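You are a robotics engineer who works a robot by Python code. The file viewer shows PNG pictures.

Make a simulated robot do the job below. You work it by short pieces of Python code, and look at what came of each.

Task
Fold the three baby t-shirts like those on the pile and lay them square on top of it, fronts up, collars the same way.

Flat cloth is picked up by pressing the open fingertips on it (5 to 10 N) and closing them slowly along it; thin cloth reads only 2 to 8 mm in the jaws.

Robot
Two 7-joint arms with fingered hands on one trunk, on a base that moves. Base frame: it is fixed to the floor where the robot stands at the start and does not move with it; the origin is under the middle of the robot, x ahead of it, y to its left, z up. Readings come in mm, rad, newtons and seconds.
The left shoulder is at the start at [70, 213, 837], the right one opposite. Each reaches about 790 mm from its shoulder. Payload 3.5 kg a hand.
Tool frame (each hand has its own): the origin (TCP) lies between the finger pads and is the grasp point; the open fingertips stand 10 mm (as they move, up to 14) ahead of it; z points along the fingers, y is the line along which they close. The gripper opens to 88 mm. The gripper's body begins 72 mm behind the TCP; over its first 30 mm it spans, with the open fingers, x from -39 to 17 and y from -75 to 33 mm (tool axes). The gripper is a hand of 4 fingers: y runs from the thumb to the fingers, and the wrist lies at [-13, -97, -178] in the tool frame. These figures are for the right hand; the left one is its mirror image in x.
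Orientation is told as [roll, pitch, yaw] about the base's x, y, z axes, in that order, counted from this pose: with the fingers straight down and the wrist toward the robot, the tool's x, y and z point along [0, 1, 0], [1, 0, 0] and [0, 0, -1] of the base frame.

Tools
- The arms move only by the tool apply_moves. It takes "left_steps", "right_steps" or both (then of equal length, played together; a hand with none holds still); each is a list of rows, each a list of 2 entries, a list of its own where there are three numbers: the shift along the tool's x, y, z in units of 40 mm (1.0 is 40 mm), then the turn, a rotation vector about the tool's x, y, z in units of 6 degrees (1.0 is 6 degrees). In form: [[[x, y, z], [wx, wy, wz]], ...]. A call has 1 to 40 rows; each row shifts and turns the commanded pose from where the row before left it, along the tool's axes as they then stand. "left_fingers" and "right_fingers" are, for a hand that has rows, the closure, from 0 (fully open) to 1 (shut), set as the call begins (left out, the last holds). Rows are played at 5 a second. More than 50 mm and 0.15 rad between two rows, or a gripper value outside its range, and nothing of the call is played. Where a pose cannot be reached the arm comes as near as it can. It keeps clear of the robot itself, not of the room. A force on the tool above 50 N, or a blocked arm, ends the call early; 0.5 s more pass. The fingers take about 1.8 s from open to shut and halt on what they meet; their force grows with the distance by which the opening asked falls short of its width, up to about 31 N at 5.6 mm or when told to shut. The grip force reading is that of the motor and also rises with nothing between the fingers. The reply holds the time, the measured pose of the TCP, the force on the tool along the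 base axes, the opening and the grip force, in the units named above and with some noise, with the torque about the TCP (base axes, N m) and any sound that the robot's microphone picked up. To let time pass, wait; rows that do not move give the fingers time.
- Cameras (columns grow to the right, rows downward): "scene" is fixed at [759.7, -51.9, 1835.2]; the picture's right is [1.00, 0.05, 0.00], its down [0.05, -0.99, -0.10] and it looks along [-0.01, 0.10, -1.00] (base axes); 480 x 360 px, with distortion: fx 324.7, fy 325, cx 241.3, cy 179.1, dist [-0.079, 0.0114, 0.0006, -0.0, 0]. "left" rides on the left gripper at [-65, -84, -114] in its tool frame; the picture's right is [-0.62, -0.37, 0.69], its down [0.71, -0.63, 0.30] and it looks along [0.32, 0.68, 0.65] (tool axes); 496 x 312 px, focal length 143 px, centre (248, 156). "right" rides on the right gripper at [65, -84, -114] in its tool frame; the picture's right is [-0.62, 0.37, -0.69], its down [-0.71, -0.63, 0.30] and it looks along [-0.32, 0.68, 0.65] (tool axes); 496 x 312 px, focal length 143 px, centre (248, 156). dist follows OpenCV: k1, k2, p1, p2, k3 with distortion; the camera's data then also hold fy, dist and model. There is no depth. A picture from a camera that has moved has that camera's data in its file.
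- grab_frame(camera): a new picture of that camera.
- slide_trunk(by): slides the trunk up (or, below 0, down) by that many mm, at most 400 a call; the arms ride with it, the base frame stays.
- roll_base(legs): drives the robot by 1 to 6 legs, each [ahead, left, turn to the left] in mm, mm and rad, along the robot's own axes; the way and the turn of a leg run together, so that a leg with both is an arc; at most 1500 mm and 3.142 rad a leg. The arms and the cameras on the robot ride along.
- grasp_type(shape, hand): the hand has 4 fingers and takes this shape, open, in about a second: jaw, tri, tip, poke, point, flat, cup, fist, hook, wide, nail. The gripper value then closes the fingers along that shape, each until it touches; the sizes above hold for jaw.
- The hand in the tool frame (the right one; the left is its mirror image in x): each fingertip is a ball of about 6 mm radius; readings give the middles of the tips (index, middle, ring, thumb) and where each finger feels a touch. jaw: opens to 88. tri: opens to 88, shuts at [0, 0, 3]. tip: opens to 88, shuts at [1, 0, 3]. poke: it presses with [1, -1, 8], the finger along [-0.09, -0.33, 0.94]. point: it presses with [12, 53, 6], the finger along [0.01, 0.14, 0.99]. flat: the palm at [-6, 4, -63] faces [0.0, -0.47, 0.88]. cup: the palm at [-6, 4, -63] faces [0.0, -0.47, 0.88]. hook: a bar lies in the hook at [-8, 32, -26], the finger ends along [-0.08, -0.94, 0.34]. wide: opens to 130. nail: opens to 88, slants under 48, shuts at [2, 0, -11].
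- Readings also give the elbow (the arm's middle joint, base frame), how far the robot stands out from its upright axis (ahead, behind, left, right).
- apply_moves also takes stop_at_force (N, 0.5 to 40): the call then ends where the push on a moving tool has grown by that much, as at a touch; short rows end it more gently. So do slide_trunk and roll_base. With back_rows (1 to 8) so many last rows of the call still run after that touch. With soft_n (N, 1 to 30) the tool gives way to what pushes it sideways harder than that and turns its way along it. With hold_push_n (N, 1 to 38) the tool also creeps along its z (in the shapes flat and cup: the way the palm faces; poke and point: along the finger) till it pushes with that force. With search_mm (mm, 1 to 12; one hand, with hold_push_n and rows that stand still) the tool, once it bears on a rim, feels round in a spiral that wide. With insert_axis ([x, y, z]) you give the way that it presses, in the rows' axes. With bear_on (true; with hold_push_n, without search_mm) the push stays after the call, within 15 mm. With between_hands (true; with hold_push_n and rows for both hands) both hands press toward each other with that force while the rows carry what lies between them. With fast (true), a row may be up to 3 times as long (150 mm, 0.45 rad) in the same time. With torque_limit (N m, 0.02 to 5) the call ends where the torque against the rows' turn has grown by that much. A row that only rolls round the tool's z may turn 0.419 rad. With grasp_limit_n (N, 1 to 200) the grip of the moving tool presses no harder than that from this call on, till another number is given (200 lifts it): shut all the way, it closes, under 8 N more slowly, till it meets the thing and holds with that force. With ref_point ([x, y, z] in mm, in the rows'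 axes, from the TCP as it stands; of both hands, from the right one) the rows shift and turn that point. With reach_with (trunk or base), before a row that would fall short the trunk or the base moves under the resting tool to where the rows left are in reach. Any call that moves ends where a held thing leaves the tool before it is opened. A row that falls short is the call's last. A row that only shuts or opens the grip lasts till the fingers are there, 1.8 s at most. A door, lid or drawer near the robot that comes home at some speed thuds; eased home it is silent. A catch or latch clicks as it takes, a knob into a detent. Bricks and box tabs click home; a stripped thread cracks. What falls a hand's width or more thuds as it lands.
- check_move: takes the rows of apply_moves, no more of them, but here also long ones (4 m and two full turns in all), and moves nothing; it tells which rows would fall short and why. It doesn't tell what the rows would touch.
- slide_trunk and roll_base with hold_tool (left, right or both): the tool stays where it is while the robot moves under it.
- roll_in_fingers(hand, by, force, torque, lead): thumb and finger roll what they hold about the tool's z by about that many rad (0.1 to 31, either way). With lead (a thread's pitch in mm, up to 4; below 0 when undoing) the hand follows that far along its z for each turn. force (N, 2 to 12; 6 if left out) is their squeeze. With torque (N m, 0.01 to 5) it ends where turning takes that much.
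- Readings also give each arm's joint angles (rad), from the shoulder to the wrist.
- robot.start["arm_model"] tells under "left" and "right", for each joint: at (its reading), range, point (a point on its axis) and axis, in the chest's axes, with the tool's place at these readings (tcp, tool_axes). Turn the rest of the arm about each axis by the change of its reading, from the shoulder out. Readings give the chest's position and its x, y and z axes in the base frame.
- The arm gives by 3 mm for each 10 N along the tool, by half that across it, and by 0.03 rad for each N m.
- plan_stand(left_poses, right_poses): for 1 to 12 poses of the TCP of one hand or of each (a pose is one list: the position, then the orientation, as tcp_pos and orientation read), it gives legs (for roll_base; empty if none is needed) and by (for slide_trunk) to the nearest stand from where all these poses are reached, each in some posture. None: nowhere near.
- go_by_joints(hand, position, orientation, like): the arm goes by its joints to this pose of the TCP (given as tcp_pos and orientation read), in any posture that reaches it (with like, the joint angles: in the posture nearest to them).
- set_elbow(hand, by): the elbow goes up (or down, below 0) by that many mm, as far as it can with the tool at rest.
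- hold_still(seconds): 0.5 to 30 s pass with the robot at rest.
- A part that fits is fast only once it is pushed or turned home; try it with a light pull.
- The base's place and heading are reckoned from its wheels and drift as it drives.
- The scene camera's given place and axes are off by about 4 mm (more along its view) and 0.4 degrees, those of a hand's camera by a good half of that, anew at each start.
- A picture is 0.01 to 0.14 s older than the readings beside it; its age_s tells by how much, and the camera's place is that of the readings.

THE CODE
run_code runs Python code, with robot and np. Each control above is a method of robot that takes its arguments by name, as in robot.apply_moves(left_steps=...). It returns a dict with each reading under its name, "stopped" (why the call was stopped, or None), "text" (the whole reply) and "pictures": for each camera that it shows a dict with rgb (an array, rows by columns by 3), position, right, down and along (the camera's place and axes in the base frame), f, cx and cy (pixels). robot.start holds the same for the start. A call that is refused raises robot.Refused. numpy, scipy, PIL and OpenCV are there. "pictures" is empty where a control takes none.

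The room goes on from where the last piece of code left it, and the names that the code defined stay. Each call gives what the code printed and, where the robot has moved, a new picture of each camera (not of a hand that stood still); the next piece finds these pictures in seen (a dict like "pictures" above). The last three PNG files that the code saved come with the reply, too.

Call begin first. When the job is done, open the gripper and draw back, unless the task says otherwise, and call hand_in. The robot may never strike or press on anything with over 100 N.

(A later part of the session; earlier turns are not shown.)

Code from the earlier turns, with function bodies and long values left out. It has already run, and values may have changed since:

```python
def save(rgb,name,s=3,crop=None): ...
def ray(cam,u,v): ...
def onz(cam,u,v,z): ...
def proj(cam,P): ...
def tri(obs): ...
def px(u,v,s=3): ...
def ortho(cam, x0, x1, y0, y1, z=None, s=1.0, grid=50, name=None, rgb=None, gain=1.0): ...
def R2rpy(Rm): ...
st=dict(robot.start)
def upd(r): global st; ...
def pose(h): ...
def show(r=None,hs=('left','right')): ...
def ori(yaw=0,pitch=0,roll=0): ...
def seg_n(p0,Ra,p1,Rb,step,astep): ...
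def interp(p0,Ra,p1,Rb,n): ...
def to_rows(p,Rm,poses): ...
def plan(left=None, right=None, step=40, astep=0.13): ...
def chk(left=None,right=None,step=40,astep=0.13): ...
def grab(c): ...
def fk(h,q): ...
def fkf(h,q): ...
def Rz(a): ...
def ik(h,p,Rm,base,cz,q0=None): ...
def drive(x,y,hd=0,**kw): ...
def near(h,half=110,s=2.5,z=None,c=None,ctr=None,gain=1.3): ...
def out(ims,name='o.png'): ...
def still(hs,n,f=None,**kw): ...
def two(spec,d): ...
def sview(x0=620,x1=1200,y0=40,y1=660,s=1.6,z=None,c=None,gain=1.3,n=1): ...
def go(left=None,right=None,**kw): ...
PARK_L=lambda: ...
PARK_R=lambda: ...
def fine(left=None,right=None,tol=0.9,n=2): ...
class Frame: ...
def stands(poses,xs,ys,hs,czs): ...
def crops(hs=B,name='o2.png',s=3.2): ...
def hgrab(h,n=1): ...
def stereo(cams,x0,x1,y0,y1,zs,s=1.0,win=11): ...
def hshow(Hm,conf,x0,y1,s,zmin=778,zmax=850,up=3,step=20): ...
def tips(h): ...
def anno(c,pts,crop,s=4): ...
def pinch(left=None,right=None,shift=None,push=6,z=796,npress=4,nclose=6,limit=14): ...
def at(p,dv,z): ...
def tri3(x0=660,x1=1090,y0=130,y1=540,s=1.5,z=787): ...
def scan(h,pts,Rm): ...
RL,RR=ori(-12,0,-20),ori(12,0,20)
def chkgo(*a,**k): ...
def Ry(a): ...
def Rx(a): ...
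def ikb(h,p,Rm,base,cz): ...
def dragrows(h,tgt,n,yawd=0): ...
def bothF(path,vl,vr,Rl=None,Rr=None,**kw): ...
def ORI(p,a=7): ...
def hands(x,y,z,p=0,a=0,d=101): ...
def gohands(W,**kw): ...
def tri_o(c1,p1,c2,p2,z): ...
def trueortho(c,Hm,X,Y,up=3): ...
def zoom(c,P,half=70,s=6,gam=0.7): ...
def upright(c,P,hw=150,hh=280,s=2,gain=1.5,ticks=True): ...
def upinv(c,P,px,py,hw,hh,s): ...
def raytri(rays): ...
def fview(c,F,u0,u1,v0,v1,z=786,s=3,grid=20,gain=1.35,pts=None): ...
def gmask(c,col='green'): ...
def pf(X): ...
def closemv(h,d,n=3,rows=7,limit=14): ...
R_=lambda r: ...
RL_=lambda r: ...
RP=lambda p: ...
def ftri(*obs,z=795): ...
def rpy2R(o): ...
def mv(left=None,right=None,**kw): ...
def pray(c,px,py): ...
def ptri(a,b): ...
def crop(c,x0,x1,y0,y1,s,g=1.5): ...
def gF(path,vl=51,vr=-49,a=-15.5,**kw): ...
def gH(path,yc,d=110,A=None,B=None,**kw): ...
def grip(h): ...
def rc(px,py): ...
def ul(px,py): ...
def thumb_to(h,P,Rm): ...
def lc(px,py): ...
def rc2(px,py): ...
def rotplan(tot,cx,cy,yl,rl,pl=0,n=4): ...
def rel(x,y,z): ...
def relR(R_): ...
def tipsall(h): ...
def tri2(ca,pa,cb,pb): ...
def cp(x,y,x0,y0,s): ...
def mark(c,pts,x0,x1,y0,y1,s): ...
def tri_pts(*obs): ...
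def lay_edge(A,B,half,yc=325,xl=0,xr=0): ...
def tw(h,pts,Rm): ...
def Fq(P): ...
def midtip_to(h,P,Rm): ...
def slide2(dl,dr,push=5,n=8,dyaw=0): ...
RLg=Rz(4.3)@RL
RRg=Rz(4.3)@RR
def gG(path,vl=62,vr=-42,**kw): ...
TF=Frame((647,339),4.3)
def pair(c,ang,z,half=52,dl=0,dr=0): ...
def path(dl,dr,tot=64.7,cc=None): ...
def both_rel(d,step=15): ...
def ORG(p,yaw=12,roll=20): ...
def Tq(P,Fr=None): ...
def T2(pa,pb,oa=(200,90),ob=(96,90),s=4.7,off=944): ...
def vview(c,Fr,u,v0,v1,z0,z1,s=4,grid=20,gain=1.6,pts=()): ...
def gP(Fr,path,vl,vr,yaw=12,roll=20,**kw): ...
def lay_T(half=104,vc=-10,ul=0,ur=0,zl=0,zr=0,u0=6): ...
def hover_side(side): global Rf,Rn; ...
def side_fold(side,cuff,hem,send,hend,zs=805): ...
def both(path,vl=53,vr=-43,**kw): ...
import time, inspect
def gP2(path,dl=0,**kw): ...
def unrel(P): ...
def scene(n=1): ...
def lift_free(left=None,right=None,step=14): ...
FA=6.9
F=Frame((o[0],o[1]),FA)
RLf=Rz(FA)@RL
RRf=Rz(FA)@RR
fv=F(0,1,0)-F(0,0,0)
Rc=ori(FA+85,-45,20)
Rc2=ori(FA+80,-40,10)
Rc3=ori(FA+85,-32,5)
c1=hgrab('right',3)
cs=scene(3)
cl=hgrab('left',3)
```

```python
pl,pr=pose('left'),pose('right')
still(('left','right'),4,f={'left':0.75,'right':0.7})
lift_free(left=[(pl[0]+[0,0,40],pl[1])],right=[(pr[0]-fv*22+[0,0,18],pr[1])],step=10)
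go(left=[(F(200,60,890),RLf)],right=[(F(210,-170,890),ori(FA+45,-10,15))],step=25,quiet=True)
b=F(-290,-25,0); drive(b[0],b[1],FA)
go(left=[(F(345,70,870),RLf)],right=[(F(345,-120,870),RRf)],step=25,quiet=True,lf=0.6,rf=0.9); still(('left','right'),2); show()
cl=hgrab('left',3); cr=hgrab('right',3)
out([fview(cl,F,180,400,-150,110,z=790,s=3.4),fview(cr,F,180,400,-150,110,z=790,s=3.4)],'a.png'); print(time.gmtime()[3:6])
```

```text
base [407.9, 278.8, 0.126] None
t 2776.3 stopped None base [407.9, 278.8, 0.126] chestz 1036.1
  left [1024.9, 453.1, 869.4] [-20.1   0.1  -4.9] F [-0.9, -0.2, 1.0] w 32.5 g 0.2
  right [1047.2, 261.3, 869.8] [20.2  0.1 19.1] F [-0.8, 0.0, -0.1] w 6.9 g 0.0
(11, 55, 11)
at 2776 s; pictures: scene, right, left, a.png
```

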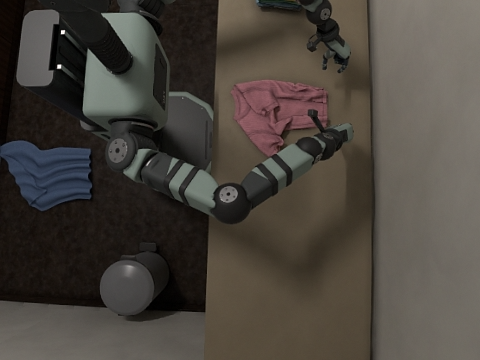

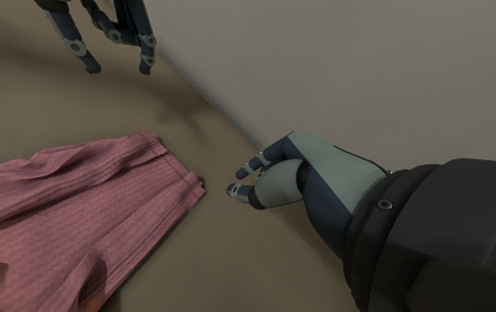

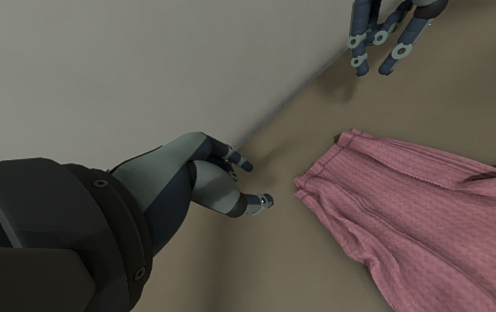

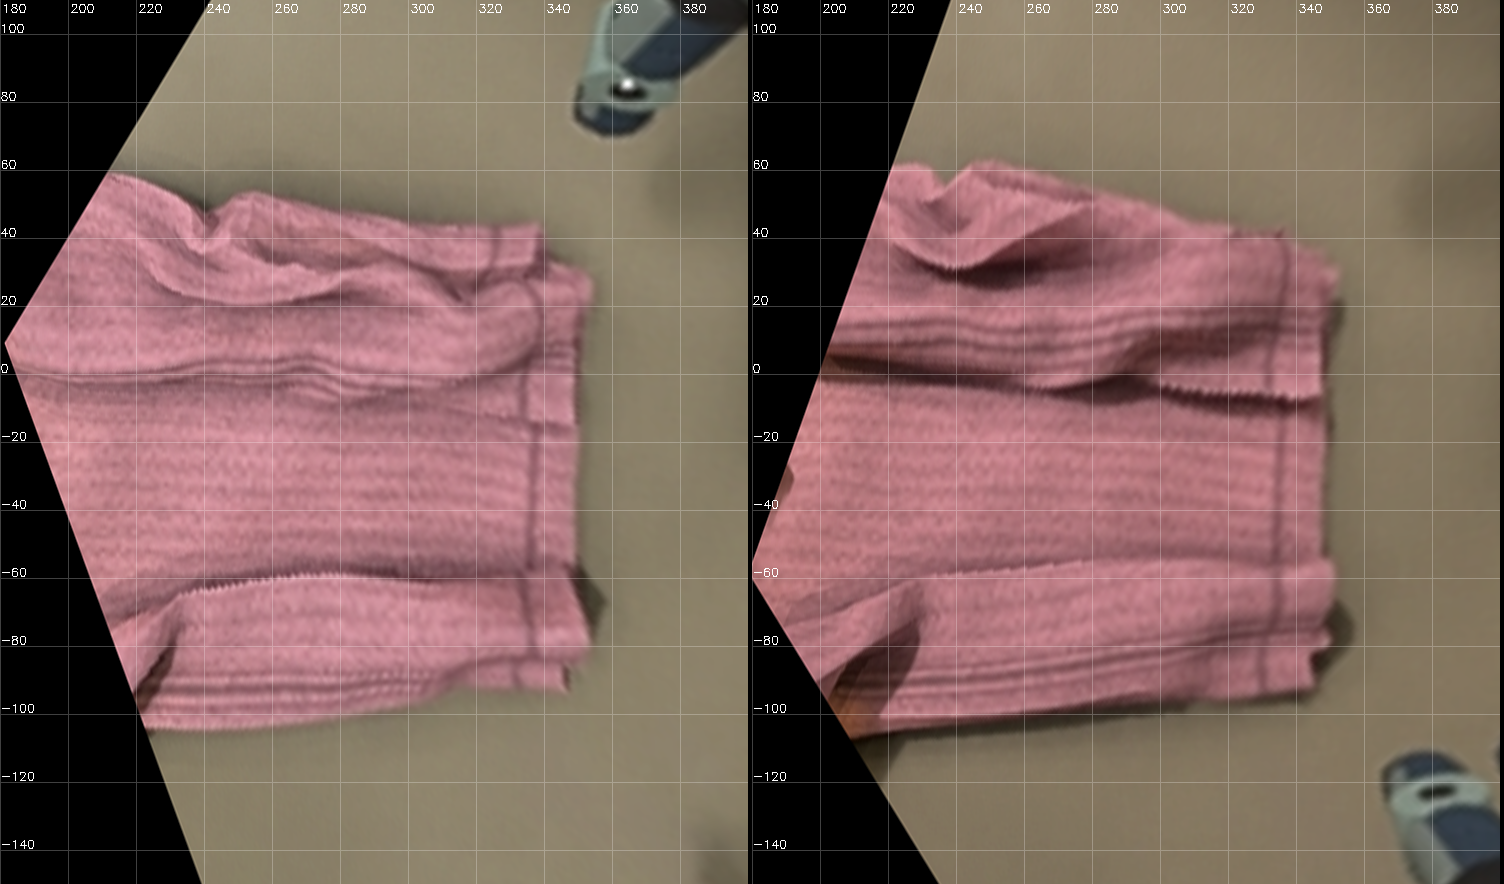

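```python
Ra=ori(FA-20,-20,-25); Rb=ori(FA+25,0,30)
go(left=tw('left',[F(336,-20,840),F(336,-24,800)],Ra),right=[(F(322,-82,840),Rb),(F(322,-82,800),Rb)],step=18,quiet=True); show()
go(left=tw('left',[F(336,-26,791)],Ra),right=[(F(322,-82,791.5),Rb)],step=5,quiet=True); show()
go(left=tw('left',[F(336,10,791.5),F(336,45,792),F(336,100,792)],Ra),step=7,quiet=True); show()
pl=pose('left')
lift_free(left=[(pl[0]+[0,0,30],pl[1])],step=12)
go(left=[(F(345,110,870),RLf)],step=25,quiet=True)
cl=hgrab('left',3); cr=hgrab('right',3)
out([fview(cl,F,180,400,-130,130,z=788,s=3.4),fview(cr,F,180,400,-130,130,z=788,s=3.4)],'a.png')
```

```text
t 2778.7 stopped None base [407.9, 278.8, 0.126] chestz 1037.7
  left [1048.6, 352.4, 810.2] [-24.8 -20.1 -13.2] F [-0.2, -0.1, 0.2] w 32.5 g 0.0
  right [1022.2, 298.7, 800.1] [29.9 -0.3 31.6] F [0.8, -0.3, 0.0] w 6.9 g 0.1
t 2779.5 stopped None base [407.9, 278.8, 0.126] chestz 1037.8
  left [1049.2, 350.1, 802.4] [-24.9 -20.1 -13.2] F [0.2, -0.7, 0.2] w 32.5 g 0.1
  right [1020.1, 298.2, 792.3] [30.   0.2 32. ] F [1.1, 0.9, 2.6] w 7.2 g 0.0
t 2783.8 stopped None base [407.9, 278.8, 0.126] chestz 1037.7
  left [1033.7, 475.5, 800.4] [-25.3 -20.2 -13.2] F [0.0, -0.3, 0.5] w 32.6 g 0.0
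  right [1020.0, 297.6, 790.9] [30.   0.2 32.1] F [-0.3, -0.3, 2.4] w 5.9 g 1.1
at 2786 s; pictures: scene, right, left, a.png
```

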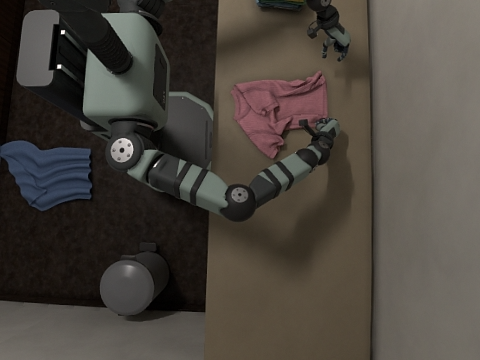

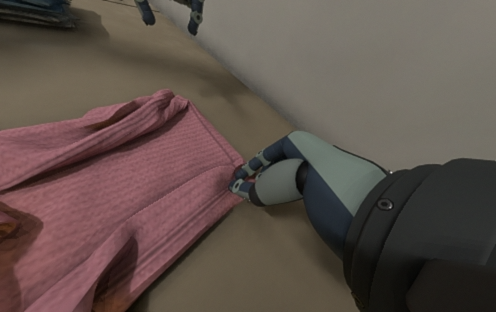

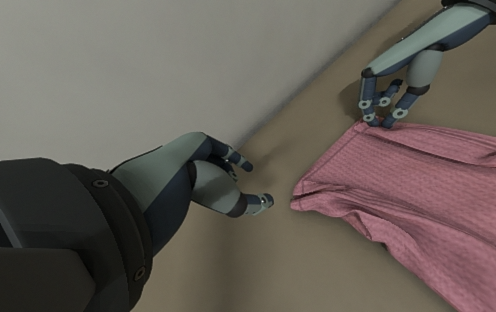

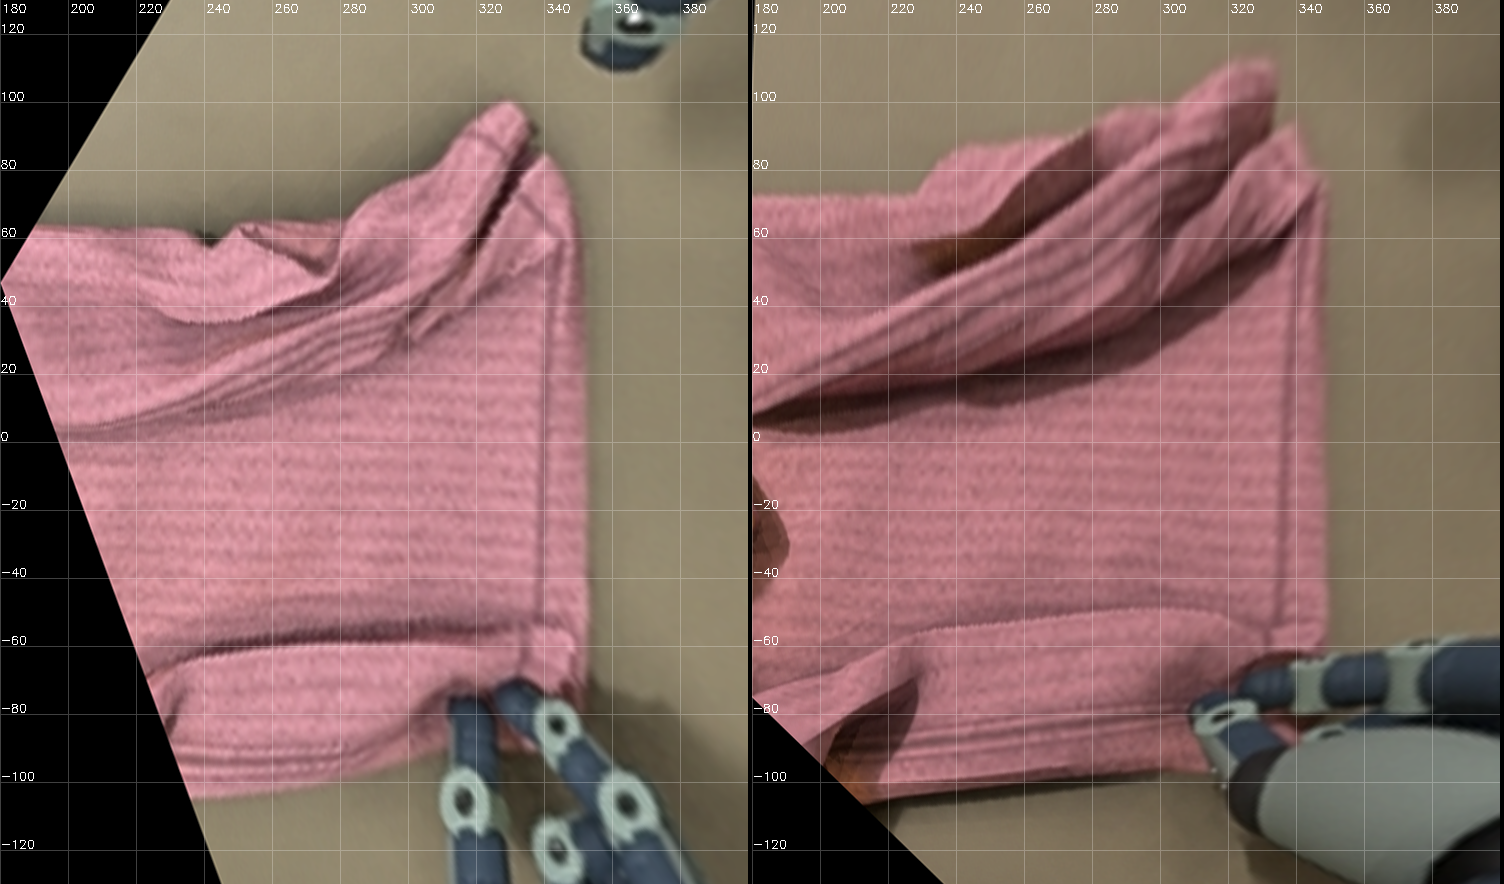

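```python
go(left=tw('left',[F(312,20,840),F(312,8,798)],Ra),step=18,quiet=True)
go(left=tw('left',[F(312,8,790.5),F(316,50,790.5),F(324,90,790),F(330,135,790)],Ra),step=7,quiet=True); show()
pl=pose('left')
lift_free(left=[(pl[0]+[0,0,30],pl[1])],step=12)
go(left=[(F(345,130,865),RLf)],step=25,quiet=True)
cl=hgrab('left',3); cr=hgrab('right',3)
out([fview(cl,F,180,400,-120,150,z=788,s=3.3),fview(cr,F,180,400,-120,150,z=788,s=3.3)],'a.png')
```

```text
t 2793.5 stopped None base [407.9, 278.8, 0.126] chestz 1027.9
  left [1022.3, 510.9, 801.8] [-25.1 -20.3 -12.9] F [0.6, -0.2, 0.6] w 34.9 g 0.0
  right [1020.1, 297.9, 790.8] [30.   0.3 32.1] F [-0.3, -0.7, 2.6] w 6.3 g 0.7
at 2796 s; pictures: scene, left, a.png
```

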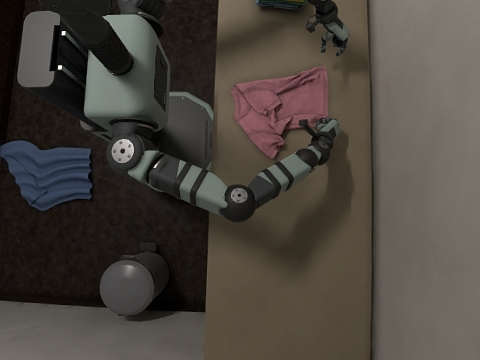

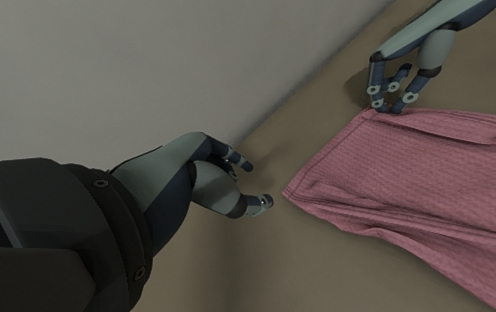

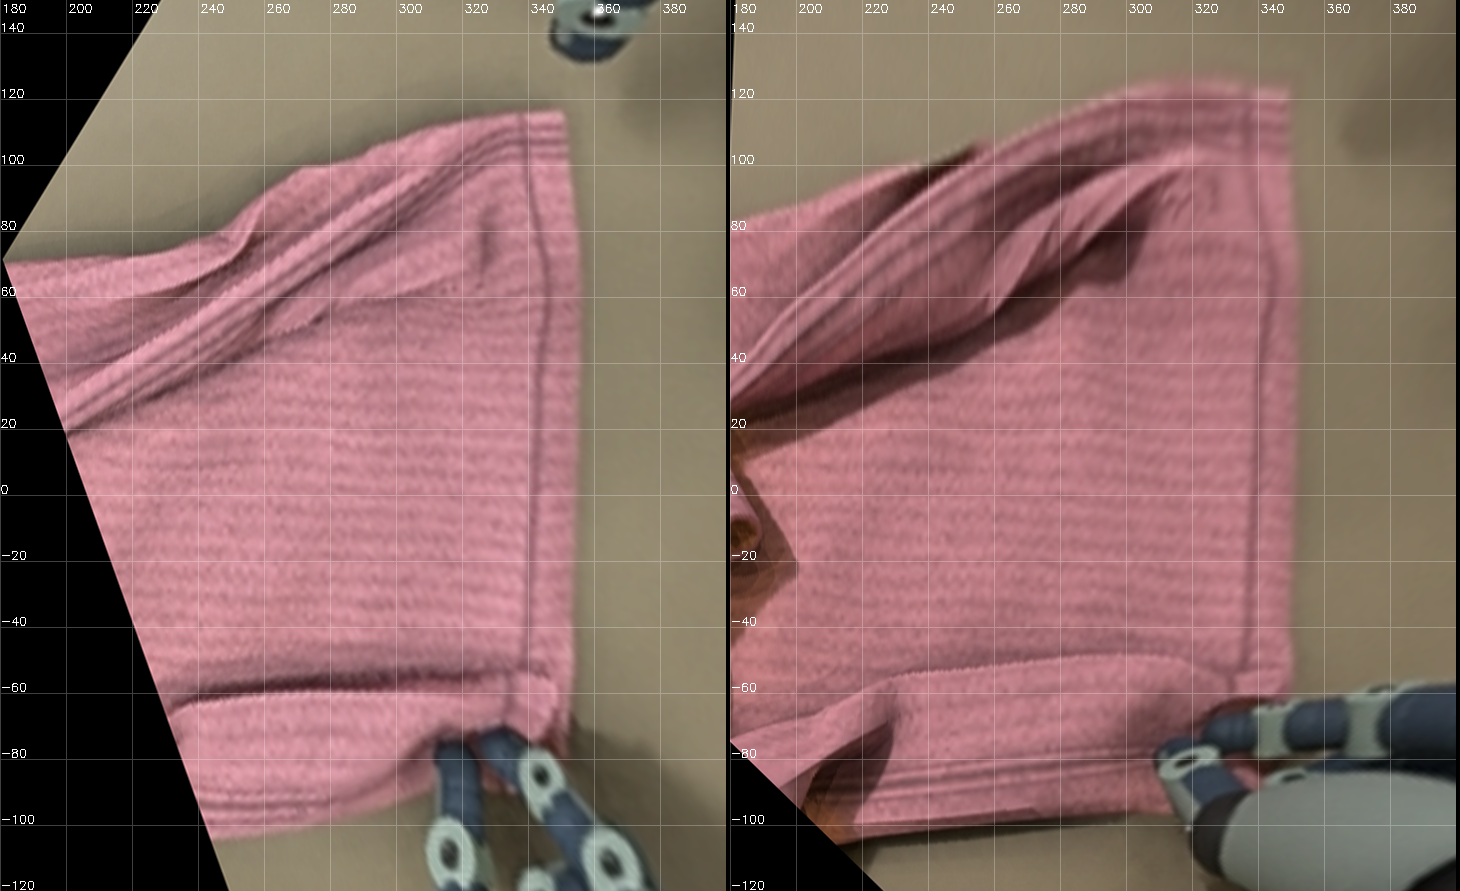

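```python
pr=pose('right')
lift_free(right=[(pr[0]+[0,0,35],pr[1])],step=10)
upd(robot.grasp_type(shape='tri',hand='left'))
Rl=ori(FA-4,0,-8); Rb=ori(FA+20,-20,25)
still(('left','right'),4,f={'left':0.74,'right':0.6})
go(left=[(F(328,101,830),Rl)],right=tw('right',[F(330,-35,835)],Rb),step=20,quiet=True)
pinch(left=(F(328,101,0),Rl),push=7.5,z=794,limit=14); print(st['left_fingertips'])
go(right=tw('right',[F(330,-35,799)],Rb),step=12,quiet=True)
go(right=tw('right',[F(330,-36,790.5),F(331,-80,790.5),F(334,-150,790)],Rb),step=7,quiet=True); show()
pr=pose('right')
lift_free(right=[(pr[0]+[0,0,30],pr[1])],step=12)
go(right=[(F(345,-150,865),RRf)],step=25,quiet=True)
cl=hgrab('left',3); cr=hgrab('right',3)
out([fview(cl,F,180,400,-150,130,z=788,s=3.2),fview(cr,F,180,400,-170,110,z=788,s=3.2)],'a.png')
```

```text
t 2804.3 stopped None base [407.9, 278.9, 0.126] chestz 1035.9
  left [1007.2, 479.1, 791.6] [-8.3 -0.4  3.2] F [0.4, 1.2, 8.1] w 24.0 g 0.1
t 2806.0 stopped None base [407.9, 278.8, 0.126] chestz 1035.8
  left [1007.0, 478.4, 792.1] [-8.3 -0.3  3.1] F [-0.4, -0.7, 6.8] w 0.2 g 14.0
[[[-8.7, 1.8, 3.0], [-1.4, -8.7, 4.6]]]
[[-8.7, 1.8, 3.0], [6.8, 1.5, 3.2], [21.5, -6.4, -47.2], [-1.4, -8.7, 4.6]]
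t 2811.9 stopped None base [407.9, 278.8, 0.126] chestz 1034.0
  left [1008.2, 478.8, 791.8] [-8.3 -0.3  3. ] F [-0.7, 0.0, 6.9] w 0.2 g 14.0
  right [1061.6, 242.5, 800.7] [ 25.  -20.2  26.9] F [0.5, 0.6, 0.0] w 34.9 g 0.0
at 2815 s; pictures: scene, right, left, a.png
```

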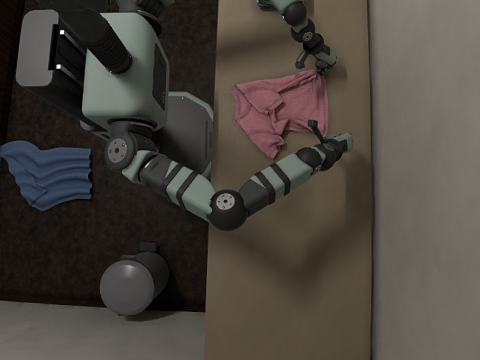

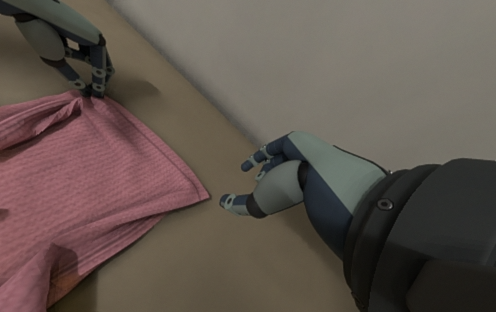

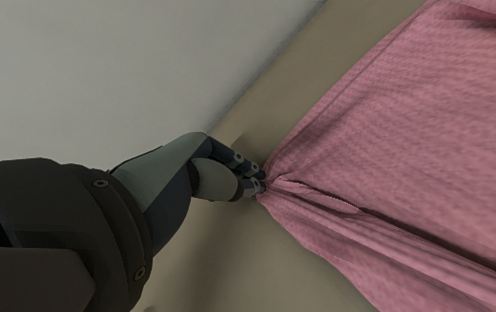

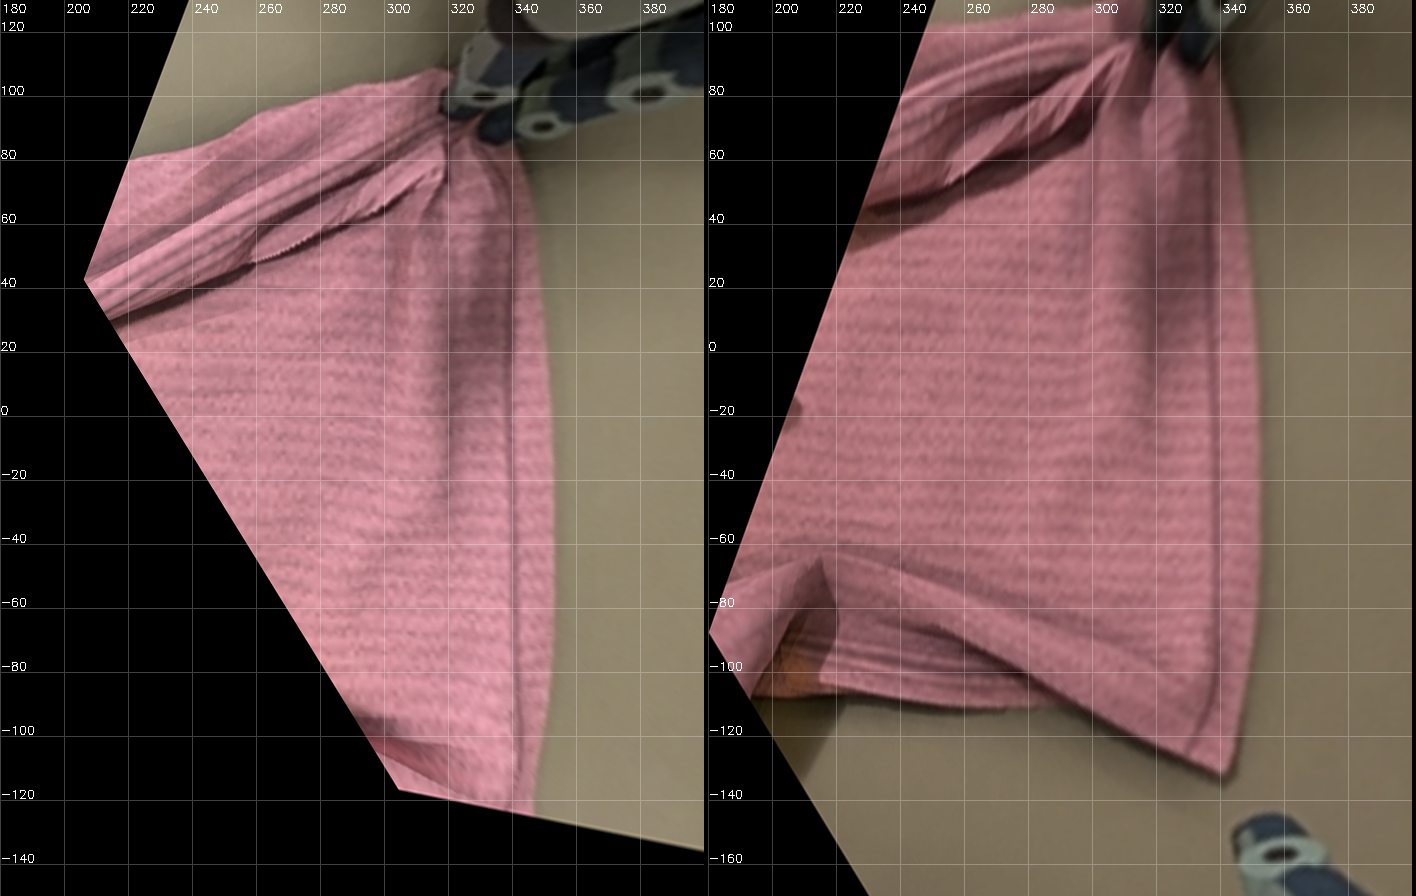

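```python
upd(robot.grasp_type(shape='tri',hand='right'))
Rr=ori(FA-12,0,8)
still(('right',),4,f=0.74)
go(right=[(F(322,-112,830),Rr)],step=20,quiet=True)
pinch(right=(F(322,-112,0),Rr),push=7.5,z=794,limit=14); print(st['right_fingertips'])
go(left=[(F(322,101,815),Rl),(F(300,100,870),RLf)],right=[(F(322,-113,815),ori(FA,0,10)),(F(300,-114,870),RRf)],step=10,quiet=True); show(); print(st['left_fingertips'],st['right_fingertips'])
```

```text
t 2821.8 stopped None base [407.9, 278.8, 0.126] chestz 1037.0
  right [1023.9, 268.6, 791.5] [ 7.8 -0.3 -5.1] F [-0.8, -0.7, 8.5] w 23.5 g 0.1
t 2823.5 stopped None base [407.9, 278.8, 0.126] chestz 1036.9
  right [1025.5, 268.9, 792.3] [ 7.9 -0.3 -5.2] F [-0.9, 0.3, 8.1] w 0.0 g 14.1
[[[7.0, 2.2, 3.7], [0.7, -10.5, 3.5]]]
[[7.0, 2.2, 3.7], [-7.5, 2.1, 3.8], [-20.8, -7.1, -46.2], [0.7, -10.5, 3.5]]
t 2826.5 stopped None base [407.9, 278.8, 0.126] chestz 1037.1
  left [974.3, 476.1, 866.3] [-19.8   0.1  -5.3] F [-0.9, 0.8, 0.7] w 0.2 g 14.4
  right [1000.4, 263.2, 867.2] [20.1  0.5 18.8] F [0.3, 0.0, -0.5] w 0.0 g 13.7
[[-9.3, 2.1, 4.6], [7.0, 2.7, 2.6], [21.8, -4.0, -55.7], [0.3, -6.5, 2.8]] [[7.1, -1.8, 2.1], [-9.7, 2.7, 3.8], [-21.8, -4.1, -54.7], [0.3, -0.8, 0.3]]
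at 2827 s; pictures: scene, right, left
```

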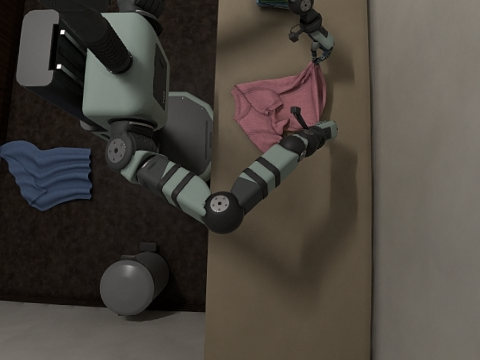

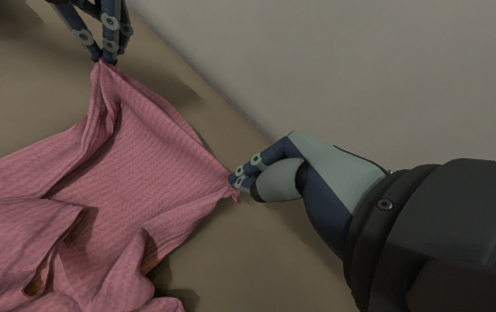

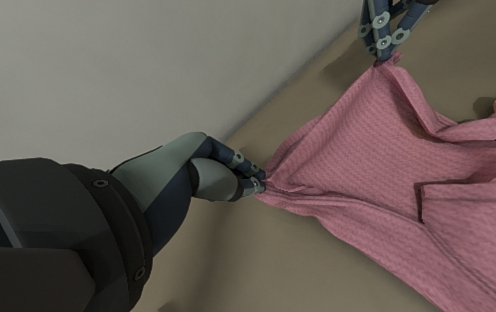

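```python
go(left=[(F(240,100,940),RLf),(F(200,100,1000),RLf)],right=[(F(240,-114,940),RRf),(F(200,-114,1000),RRf)],step=16,quiet=True)
upd(robot.slide_trunk(by=200)); show(); print(st['left_fingertips'],st['right_fingertips'])
b=TF(-370,-10,0); drive(b[0],b[1],4.3)
go(left=[(rel(520,107,1205),relR(Ry(-25)@RL))],right=[(rel(520,-107,1205),relR(Ry(-25)@RR))],step=14,quiet=True)
still(('left','right'),5); show(); print(st['left_fingertips'],st['right_fingertips'])
cl=hgrab('left',3); cr=hgrab('right',3); cs=scene(3)
uu=Tq(pose('left')[0],TF)[0]
out([vview(cl,TF,uu,-240,200,800,1220,s=2,gain=1.7),vview(cr,TF,uu,-240,200,800,1220,s=2,gain=1.7)],'a.png')
```

```text
t 2832.2 stopped None base [407.9, 278.8, 0.126] chestz 1235.0
  left [878.0, 464.3, 1199.6] [-20.3   0.1  -4.9] F [0.3, -1.0, -0.2] w 0.2 g 14.1
  right [904.8, 250.1, 1197.9] [20.  -0.2 19. ] F [-0.3, 0.0, -0.1] w 0.0 g 13.8
[[-9.3, 2.1, 4.6], [7.0, 2.7, 2.6], [21.8, -4.0, -55.7], [0.3, -6.5, 2.8]] [[7.1, -1.8, 2.1], [-9.7, 2.7, 3.8], [-21.8, -4.1, -54.7], [0.3, -0.8, 0.3]]
base [278.5, 303.8, 0.078] None
t 2837.1 stopped None base [278.4, 303.8, 0.078] chestz 1235.0
  left [785.8, 451.7, 1204.3] [-14.3 -24.6  -8.5] F [-0.2, -1.1, 0.0] w 0.2 g 14.2
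  right [806.4, 237.2, 1204.7] [ 14.8 -24.2  17.3] F [-0.3, 0.1, -1.0] w 0.0 g 14.2
[[-9.3, 2.1, 4.6], [7.0, 2.7, 2.6], [21.8, -4.0, -55.7], [0.3, -6.5, 2.8]] [[7.1, -1.8, 2.1], [-9.7, 2.7, 3.8], [-21.8, -4.1, -54.7], [0.3, -0.8, 0.3]]
at 2838 s; pictures: scene, right, left, a.png
```

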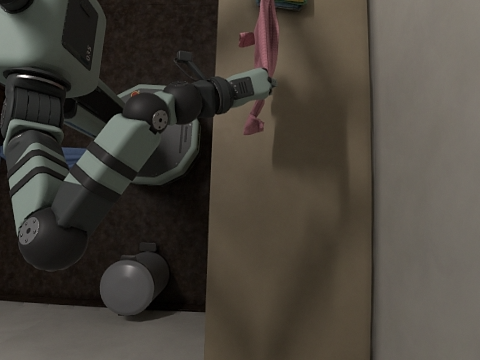

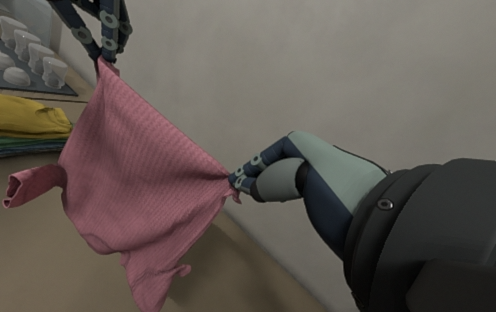

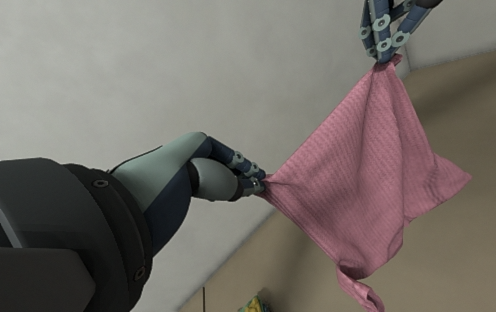

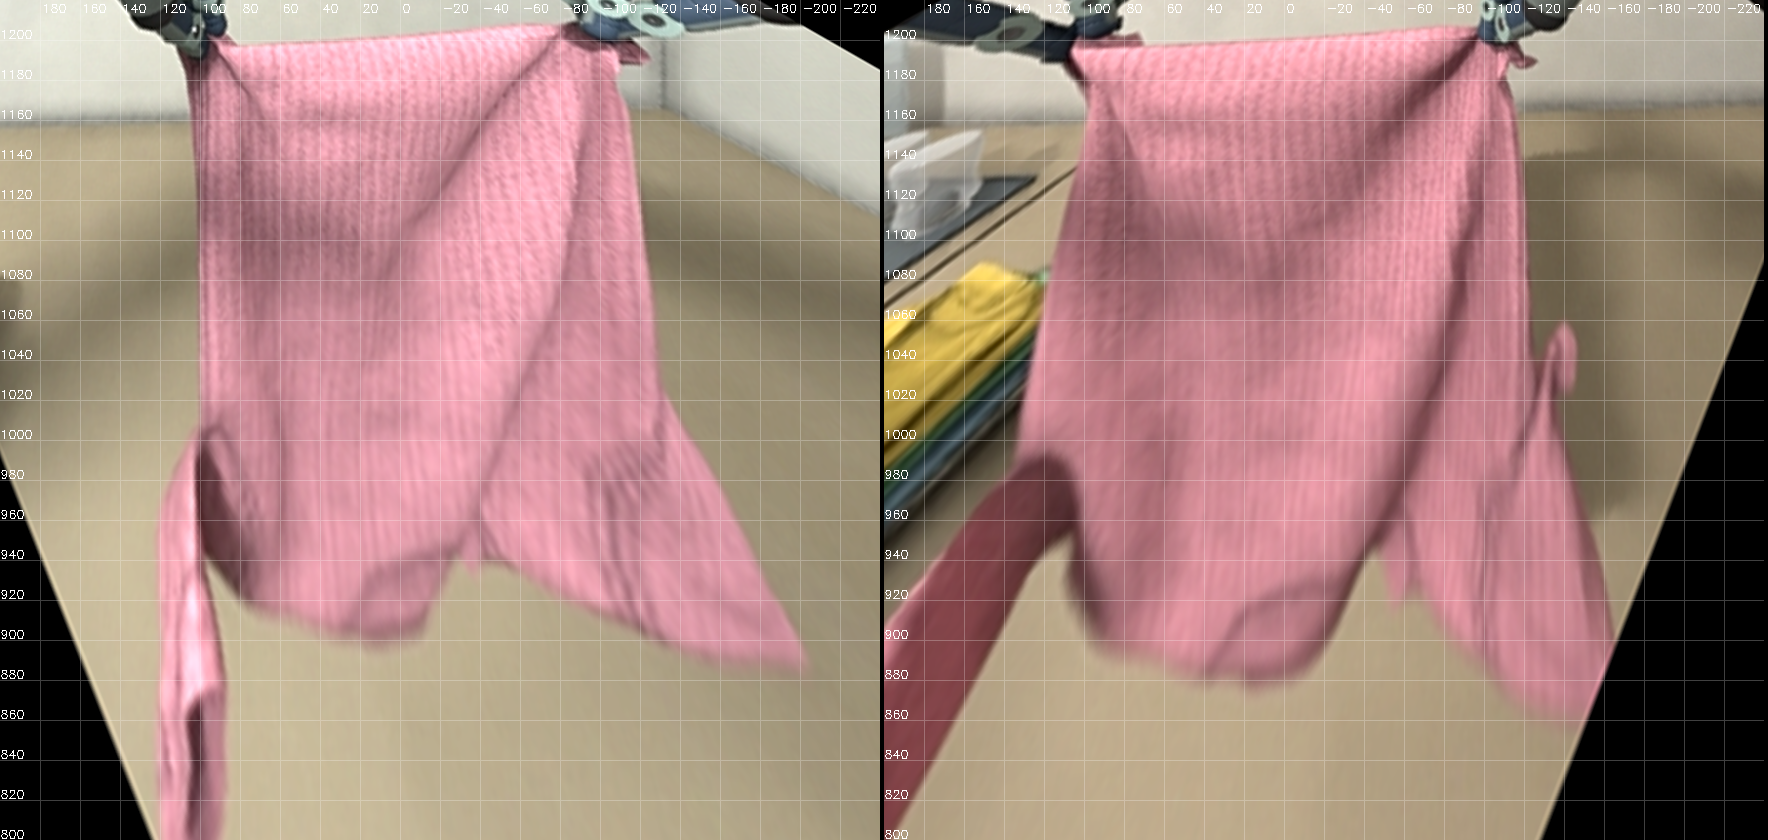

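```python
go(left=[(rel(437,107,1205),relR(RL))],right=[(rel(437,-107,1205),relR(RR))],step=16,quiet=True)
lay_T(half=107,vc=-10); print(st['left_fingertips'],st['right_fingertips'])
cs=scene(3)
out([fview(cs,TF,-40,400,-260,240,z=785,s=1.9)],'a.png')
```

```text
base [181.2, 291.6, 0.076] None
base [358.5, 308.9, 0.072] None
t 2852.8 stopped None base [358.5, 308.9, 0.072] chestz 1034.0
  left [957.0, 464.3, 830.2] [-19.9  -0.2  -7.6] F [-0.9, -1.0, -0.9] w 0.2 g 13.5
  right [972.3, 251.0, 830.4] [19.7 -0.1 16.3] F [-0.7, -0.4, 0.1] w 0.0 g 14.1
[[-9.3, 2.1, 4.6], [7.0, 2.7, 2.6], [21.8, -4.0, -55.7], [0.5, -5.8, 2.9]] [[7.1, -1.8, 2.1], [-9.7, 2.7, 3.8], [-21.8, -4.1, -54.7], [0.3, -0.8, 0.3]]
at 2853 s; pictures: scene, right, left, a.png
```

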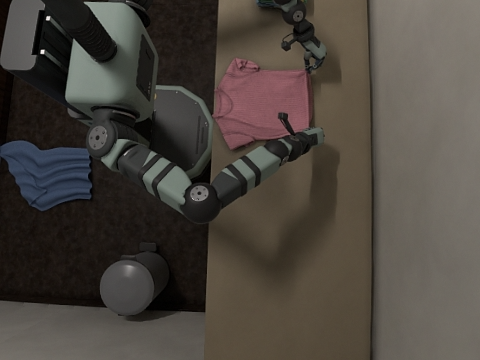

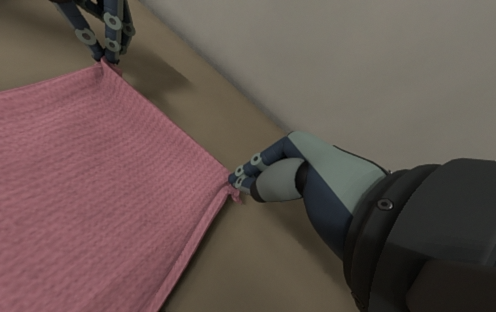

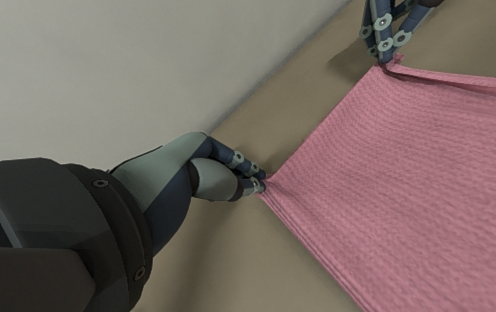

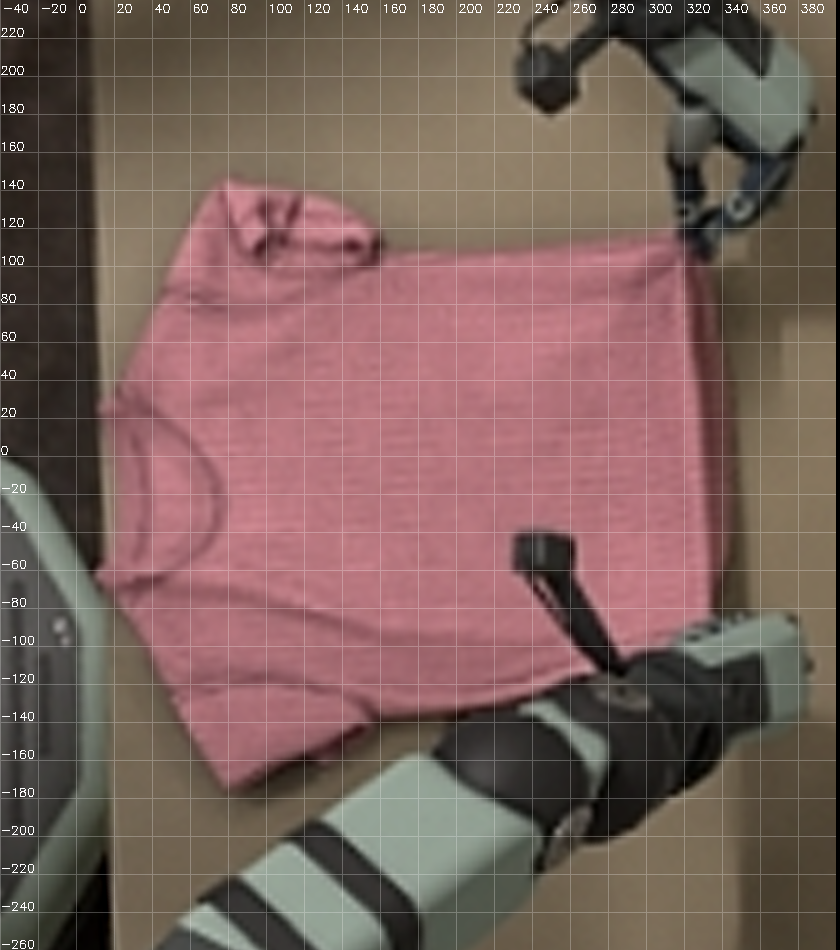

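```python
go(left=[(TF(336,98,818),RLg),(TF(346,99,803),RLg)],right=[(TF(336,-119,818),RRg),(TF(346,-121,803),RRg)],step=8,quiet=True); show()
still(('left','right'),5,f=0.62); show()
pl,pr=pose('left'),pose('right')
lift_free(left=[(pl[0]+[0,0,35],pl[1])],right=[(pr[0]+[0,0,35],pr[1])],step=10)
upd(robot.grasp_type(shape='tip',hand='left')); upd(robot.grasp_type(shape='tip',hand='right'))
go(left=[(TF(370,150,880),RLg)],right=[(TF(190,-235,850),ori(45,-10,20))],step=25,quiet=True,lf=0.62,rf=0.7); show()
cl=hgrab('left',3); cr=hgrab('right',3); cs=scene(3)
out([fview(cs,TF,0,420,-230,210,z=785,s=2),fview(cl,TF,220,420,-170,150,z=785,s=2.7)],'a.png')
out([fview(cr,TF,40,240,-220,-60,z=788,s=4.5),crop(cr,100,270,110,260,5.5,1.7)],'b.png')
```

```text
t 2854.5 stopped None base [358.6, 308.9, 0.072] chestz 1034.3
  left [984.8, 463.4, 801.1] [-19.9  -0.2  -7.6] F [0.0, -0.1, -0.2] w 0.2 g 13.5
  right [1003.2, 243.3, 804.1] [20.2  0.  16.3] F [-0.8, 0.3, 0.1] w 0.0 g 13.8
t 2856.4 stopped None base [358.6, 308.9, 0.072] chestz 1034.3
  left [984.7, 463.5, 801.2] [-19.9  -0.2  -7.6] F [0.3, 0.1, -0.1] w 32.7 g 0.1
  right [1004.0, 244.8, 802.3] [20.2  0.  16.2] F [-0.8, -0.5, 0.2] w 32.2 g 0.1
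t 2862.1 stopped None base [358.6, 308.9, 0.072] chestz 1034.6
  left [1005.2, 516.1, 879.6] [-20.    0.2  -7.8] F [0.2, -0.1, 0.4] w 34.1 g 0.0
  right [852.2, 117.7, 851.7] [20.2 -9.9 44.9] F [-0.2, 0.2, -0.3] w 28.2 g 0.0
at 2862 s; pictures: scene, right, left, a.png, b.png
```

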